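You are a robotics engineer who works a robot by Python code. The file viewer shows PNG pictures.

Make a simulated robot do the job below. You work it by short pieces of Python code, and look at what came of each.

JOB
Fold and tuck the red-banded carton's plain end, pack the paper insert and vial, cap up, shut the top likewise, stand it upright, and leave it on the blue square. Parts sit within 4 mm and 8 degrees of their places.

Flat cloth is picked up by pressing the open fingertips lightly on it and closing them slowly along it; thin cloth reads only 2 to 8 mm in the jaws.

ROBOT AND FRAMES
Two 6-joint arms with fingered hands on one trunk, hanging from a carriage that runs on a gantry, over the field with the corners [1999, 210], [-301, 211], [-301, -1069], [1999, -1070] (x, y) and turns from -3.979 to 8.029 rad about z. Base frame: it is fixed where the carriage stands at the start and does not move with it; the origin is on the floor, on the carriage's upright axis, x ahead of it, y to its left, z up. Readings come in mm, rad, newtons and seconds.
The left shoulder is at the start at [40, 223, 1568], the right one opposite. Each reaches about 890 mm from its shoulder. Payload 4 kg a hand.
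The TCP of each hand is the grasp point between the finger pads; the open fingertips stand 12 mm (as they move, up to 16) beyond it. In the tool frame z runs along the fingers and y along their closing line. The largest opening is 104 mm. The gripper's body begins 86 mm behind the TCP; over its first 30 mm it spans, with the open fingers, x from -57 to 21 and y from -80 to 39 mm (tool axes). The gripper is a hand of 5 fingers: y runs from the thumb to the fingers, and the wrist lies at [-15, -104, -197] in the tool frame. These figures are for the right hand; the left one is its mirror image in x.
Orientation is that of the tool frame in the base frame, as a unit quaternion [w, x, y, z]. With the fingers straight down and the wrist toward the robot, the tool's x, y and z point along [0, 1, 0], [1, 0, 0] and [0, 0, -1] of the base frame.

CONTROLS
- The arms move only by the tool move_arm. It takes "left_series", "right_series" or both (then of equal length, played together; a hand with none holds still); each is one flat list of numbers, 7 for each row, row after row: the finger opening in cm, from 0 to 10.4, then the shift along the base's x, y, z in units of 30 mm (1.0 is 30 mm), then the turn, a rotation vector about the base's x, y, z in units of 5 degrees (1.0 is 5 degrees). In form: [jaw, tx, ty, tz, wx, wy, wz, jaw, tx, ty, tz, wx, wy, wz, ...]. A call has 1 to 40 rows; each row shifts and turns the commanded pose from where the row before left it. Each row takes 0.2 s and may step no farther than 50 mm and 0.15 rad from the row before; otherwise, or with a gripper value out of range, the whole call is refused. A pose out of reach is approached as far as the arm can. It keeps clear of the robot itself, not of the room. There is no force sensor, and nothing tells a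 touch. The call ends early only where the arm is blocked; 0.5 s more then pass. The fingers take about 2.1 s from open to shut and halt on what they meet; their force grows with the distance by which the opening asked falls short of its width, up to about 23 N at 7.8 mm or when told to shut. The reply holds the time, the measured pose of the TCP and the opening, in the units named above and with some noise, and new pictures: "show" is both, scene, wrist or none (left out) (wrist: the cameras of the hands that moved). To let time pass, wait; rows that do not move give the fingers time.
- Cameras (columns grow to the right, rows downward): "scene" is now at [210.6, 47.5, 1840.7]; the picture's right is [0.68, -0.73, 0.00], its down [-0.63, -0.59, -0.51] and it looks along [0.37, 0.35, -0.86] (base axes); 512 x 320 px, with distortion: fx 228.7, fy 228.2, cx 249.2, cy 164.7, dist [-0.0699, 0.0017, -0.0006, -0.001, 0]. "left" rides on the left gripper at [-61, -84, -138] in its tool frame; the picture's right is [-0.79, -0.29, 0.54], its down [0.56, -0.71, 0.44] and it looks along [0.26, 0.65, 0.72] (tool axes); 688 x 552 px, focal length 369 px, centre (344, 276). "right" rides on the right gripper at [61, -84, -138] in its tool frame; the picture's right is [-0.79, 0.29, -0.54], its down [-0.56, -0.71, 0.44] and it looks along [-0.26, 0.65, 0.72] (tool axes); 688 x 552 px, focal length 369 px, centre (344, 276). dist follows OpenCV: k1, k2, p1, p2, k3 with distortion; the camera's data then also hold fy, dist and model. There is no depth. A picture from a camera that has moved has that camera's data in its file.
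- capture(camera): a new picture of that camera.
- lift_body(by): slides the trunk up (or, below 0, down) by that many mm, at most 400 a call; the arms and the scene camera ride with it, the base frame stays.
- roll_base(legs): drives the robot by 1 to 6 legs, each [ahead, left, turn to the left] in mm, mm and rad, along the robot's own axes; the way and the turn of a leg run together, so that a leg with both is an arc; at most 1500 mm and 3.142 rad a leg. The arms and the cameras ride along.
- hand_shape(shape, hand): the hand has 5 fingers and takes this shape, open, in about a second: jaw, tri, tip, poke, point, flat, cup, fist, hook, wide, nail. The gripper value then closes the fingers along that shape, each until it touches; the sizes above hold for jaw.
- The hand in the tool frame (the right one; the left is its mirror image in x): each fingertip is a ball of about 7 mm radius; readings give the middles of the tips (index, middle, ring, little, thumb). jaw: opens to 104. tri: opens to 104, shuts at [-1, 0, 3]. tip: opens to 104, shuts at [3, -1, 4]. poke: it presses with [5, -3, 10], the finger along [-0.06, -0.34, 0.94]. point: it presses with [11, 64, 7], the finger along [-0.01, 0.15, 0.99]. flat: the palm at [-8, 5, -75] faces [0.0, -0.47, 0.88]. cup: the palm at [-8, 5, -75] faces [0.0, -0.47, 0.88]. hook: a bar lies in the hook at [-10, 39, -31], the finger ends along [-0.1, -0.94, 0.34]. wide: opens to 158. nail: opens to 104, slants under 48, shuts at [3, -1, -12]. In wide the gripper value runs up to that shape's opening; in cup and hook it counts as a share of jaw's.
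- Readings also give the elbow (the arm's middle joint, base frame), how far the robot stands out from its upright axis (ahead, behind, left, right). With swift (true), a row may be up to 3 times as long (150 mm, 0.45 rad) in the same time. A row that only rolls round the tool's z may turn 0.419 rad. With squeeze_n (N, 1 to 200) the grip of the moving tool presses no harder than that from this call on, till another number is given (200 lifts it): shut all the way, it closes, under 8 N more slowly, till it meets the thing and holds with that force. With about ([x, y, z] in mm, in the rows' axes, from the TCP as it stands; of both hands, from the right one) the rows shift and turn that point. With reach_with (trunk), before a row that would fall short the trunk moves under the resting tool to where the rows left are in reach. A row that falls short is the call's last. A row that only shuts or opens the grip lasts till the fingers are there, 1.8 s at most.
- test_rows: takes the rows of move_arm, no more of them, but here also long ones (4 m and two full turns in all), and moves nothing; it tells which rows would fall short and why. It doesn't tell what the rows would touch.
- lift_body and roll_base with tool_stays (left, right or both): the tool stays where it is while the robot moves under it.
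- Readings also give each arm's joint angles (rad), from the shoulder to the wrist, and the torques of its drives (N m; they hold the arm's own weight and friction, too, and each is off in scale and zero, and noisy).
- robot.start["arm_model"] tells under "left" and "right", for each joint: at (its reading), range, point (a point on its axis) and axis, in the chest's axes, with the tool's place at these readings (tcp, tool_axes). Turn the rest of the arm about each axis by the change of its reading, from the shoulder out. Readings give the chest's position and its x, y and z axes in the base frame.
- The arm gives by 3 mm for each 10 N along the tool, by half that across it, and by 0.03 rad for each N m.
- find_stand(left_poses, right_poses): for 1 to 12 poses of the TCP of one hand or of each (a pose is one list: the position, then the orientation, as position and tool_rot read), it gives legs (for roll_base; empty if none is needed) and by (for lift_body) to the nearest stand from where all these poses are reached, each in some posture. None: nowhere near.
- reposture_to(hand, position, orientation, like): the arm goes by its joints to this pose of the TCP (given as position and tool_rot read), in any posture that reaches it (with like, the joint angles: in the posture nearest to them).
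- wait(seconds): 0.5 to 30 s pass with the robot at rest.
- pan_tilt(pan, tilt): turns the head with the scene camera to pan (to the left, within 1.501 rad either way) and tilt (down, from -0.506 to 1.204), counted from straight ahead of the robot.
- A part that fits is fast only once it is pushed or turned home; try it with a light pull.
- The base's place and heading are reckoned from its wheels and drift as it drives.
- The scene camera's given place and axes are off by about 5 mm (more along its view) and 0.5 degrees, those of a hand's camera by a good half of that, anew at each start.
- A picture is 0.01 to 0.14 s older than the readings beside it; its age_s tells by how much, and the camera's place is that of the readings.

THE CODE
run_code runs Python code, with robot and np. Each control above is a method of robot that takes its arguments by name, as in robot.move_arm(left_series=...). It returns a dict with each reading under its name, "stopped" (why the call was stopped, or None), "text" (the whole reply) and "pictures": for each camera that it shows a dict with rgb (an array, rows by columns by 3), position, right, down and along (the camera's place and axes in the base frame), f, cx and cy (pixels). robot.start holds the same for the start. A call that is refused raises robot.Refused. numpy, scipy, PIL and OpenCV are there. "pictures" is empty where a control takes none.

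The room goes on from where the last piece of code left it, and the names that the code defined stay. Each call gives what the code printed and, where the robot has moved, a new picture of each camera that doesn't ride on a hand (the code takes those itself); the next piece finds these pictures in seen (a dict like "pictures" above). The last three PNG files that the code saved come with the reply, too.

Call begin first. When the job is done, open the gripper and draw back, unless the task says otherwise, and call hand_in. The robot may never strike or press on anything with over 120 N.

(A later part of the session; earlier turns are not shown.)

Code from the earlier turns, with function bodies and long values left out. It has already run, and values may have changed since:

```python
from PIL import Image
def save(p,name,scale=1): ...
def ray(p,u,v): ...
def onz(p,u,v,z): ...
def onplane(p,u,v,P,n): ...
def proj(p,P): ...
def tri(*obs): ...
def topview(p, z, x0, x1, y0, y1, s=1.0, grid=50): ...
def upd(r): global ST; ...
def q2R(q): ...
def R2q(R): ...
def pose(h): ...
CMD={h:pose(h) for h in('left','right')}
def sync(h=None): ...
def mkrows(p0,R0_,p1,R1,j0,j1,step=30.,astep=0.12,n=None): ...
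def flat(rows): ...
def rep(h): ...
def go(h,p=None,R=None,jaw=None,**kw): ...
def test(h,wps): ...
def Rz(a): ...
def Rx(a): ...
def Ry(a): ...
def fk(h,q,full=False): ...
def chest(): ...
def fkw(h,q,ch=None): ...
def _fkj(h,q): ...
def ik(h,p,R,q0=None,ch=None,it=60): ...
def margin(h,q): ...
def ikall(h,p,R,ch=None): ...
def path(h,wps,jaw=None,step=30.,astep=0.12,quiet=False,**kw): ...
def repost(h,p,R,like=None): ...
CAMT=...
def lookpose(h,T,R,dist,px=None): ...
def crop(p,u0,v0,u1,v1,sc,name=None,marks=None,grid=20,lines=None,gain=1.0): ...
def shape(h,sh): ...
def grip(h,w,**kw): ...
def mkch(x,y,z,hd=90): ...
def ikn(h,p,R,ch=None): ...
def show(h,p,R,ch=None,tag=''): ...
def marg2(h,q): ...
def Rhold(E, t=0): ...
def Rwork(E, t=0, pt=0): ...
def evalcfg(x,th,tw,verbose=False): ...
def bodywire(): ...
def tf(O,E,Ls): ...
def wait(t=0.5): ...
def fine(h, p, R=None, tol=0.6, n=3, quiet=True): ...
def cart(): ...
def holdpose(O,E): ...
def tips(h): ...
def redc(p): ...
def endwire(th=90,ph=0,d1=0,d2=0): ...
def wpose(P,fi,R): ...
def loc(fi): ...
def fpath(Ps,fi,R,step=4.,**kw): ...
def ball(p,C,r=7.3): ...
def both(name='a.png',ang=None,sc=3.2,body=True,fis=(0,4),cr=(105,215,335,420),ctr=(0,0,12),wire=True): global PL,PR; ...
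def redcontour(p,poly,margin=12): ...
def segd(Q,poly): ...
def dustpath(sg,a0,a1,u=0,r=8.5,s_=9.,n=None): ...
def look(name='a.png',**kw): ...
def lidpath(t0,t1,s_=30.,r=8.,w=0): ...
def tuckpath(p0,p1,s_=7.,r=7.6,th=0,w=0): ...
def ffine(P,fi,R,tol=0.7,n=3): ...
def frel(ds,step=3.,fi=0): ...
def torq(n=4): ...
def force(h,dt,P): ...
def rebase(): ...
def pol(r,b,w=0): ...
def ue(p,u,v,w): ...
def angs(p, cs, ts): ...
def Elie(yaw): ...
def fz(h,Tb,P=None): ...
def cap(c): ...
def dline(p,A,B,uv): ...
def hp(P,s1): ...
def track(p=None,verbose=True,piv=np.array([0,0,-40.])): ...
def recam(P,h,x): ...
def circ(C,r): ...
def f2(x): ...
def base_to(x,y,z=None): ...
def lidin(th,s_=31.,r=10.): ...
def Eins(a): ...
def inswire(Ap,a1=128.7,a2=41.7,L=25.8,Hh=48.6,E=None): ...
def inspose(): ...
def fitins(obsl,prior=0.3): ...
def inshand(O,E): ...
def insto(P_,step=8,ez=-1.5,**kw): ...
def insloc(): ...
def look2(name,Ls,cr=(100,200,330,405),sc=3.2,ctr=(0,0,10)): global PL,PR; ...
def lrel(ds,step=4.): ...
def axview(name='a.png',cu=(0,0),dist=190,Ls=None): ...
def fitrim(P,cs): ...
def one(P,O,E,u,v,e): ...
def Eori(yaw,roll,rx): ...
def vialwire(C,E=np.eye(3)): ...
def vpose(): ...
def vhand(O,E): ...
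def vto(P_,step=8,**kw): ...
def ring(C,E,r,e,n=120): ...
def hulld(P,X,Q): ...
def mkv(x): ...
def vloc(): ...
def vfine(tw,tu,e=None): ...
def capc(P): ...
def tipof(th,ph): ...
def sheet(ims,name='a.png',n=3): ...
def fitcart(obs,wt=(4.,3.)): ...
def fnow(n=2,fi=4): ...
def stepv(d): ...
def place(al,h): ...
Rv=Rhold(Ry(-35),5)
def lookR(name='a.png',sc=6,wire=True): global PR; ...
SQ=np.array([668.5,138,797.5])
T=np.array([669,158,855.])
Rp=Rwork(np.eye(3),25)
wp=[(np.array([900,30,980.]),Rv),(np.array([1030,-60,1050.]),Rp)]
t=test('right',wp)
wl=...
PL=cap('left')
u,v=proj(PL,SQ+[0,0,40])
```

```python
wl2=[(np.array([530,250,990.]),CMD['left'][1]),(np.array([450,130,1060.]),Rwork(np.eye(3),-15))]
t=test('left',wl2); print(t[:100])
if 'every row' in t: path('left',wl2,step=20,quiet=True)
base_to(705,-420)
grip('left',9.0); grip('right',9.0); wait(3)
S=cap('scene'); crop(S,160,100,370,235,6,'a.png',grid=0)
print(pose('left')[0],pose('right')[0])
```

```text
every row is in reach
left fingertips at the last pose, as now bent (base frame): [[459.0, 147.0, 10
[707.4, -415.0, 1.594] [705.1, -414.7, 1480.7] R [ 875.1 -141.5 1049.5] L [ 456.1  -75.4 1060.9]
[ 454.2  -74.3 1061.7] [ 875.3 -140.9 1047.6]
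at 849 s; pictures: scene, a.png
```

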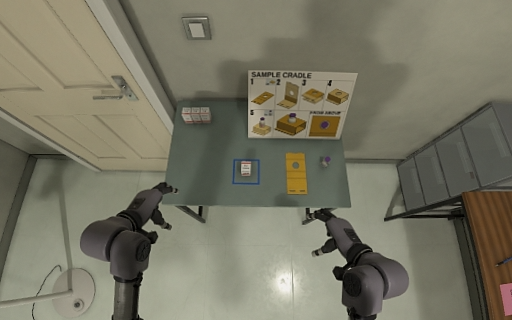

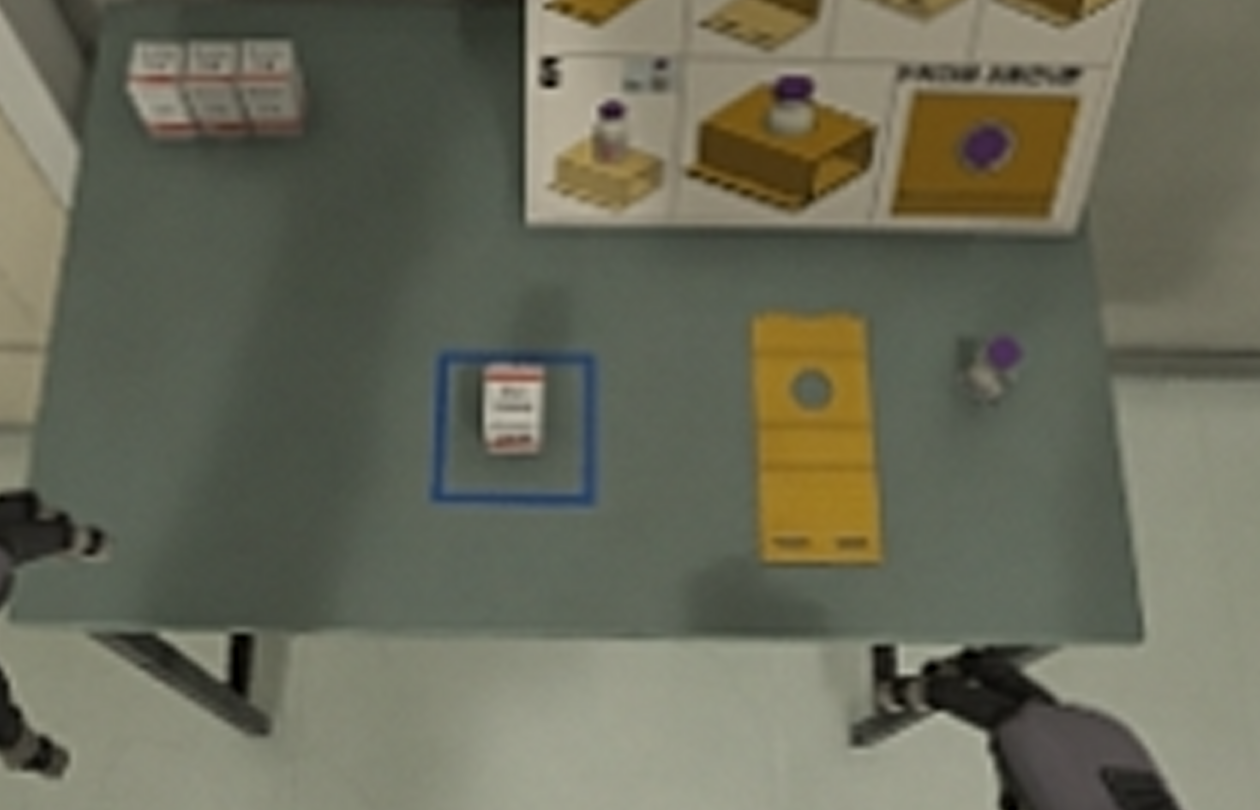

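Request:
hand_in()

```text
Handed in.
```

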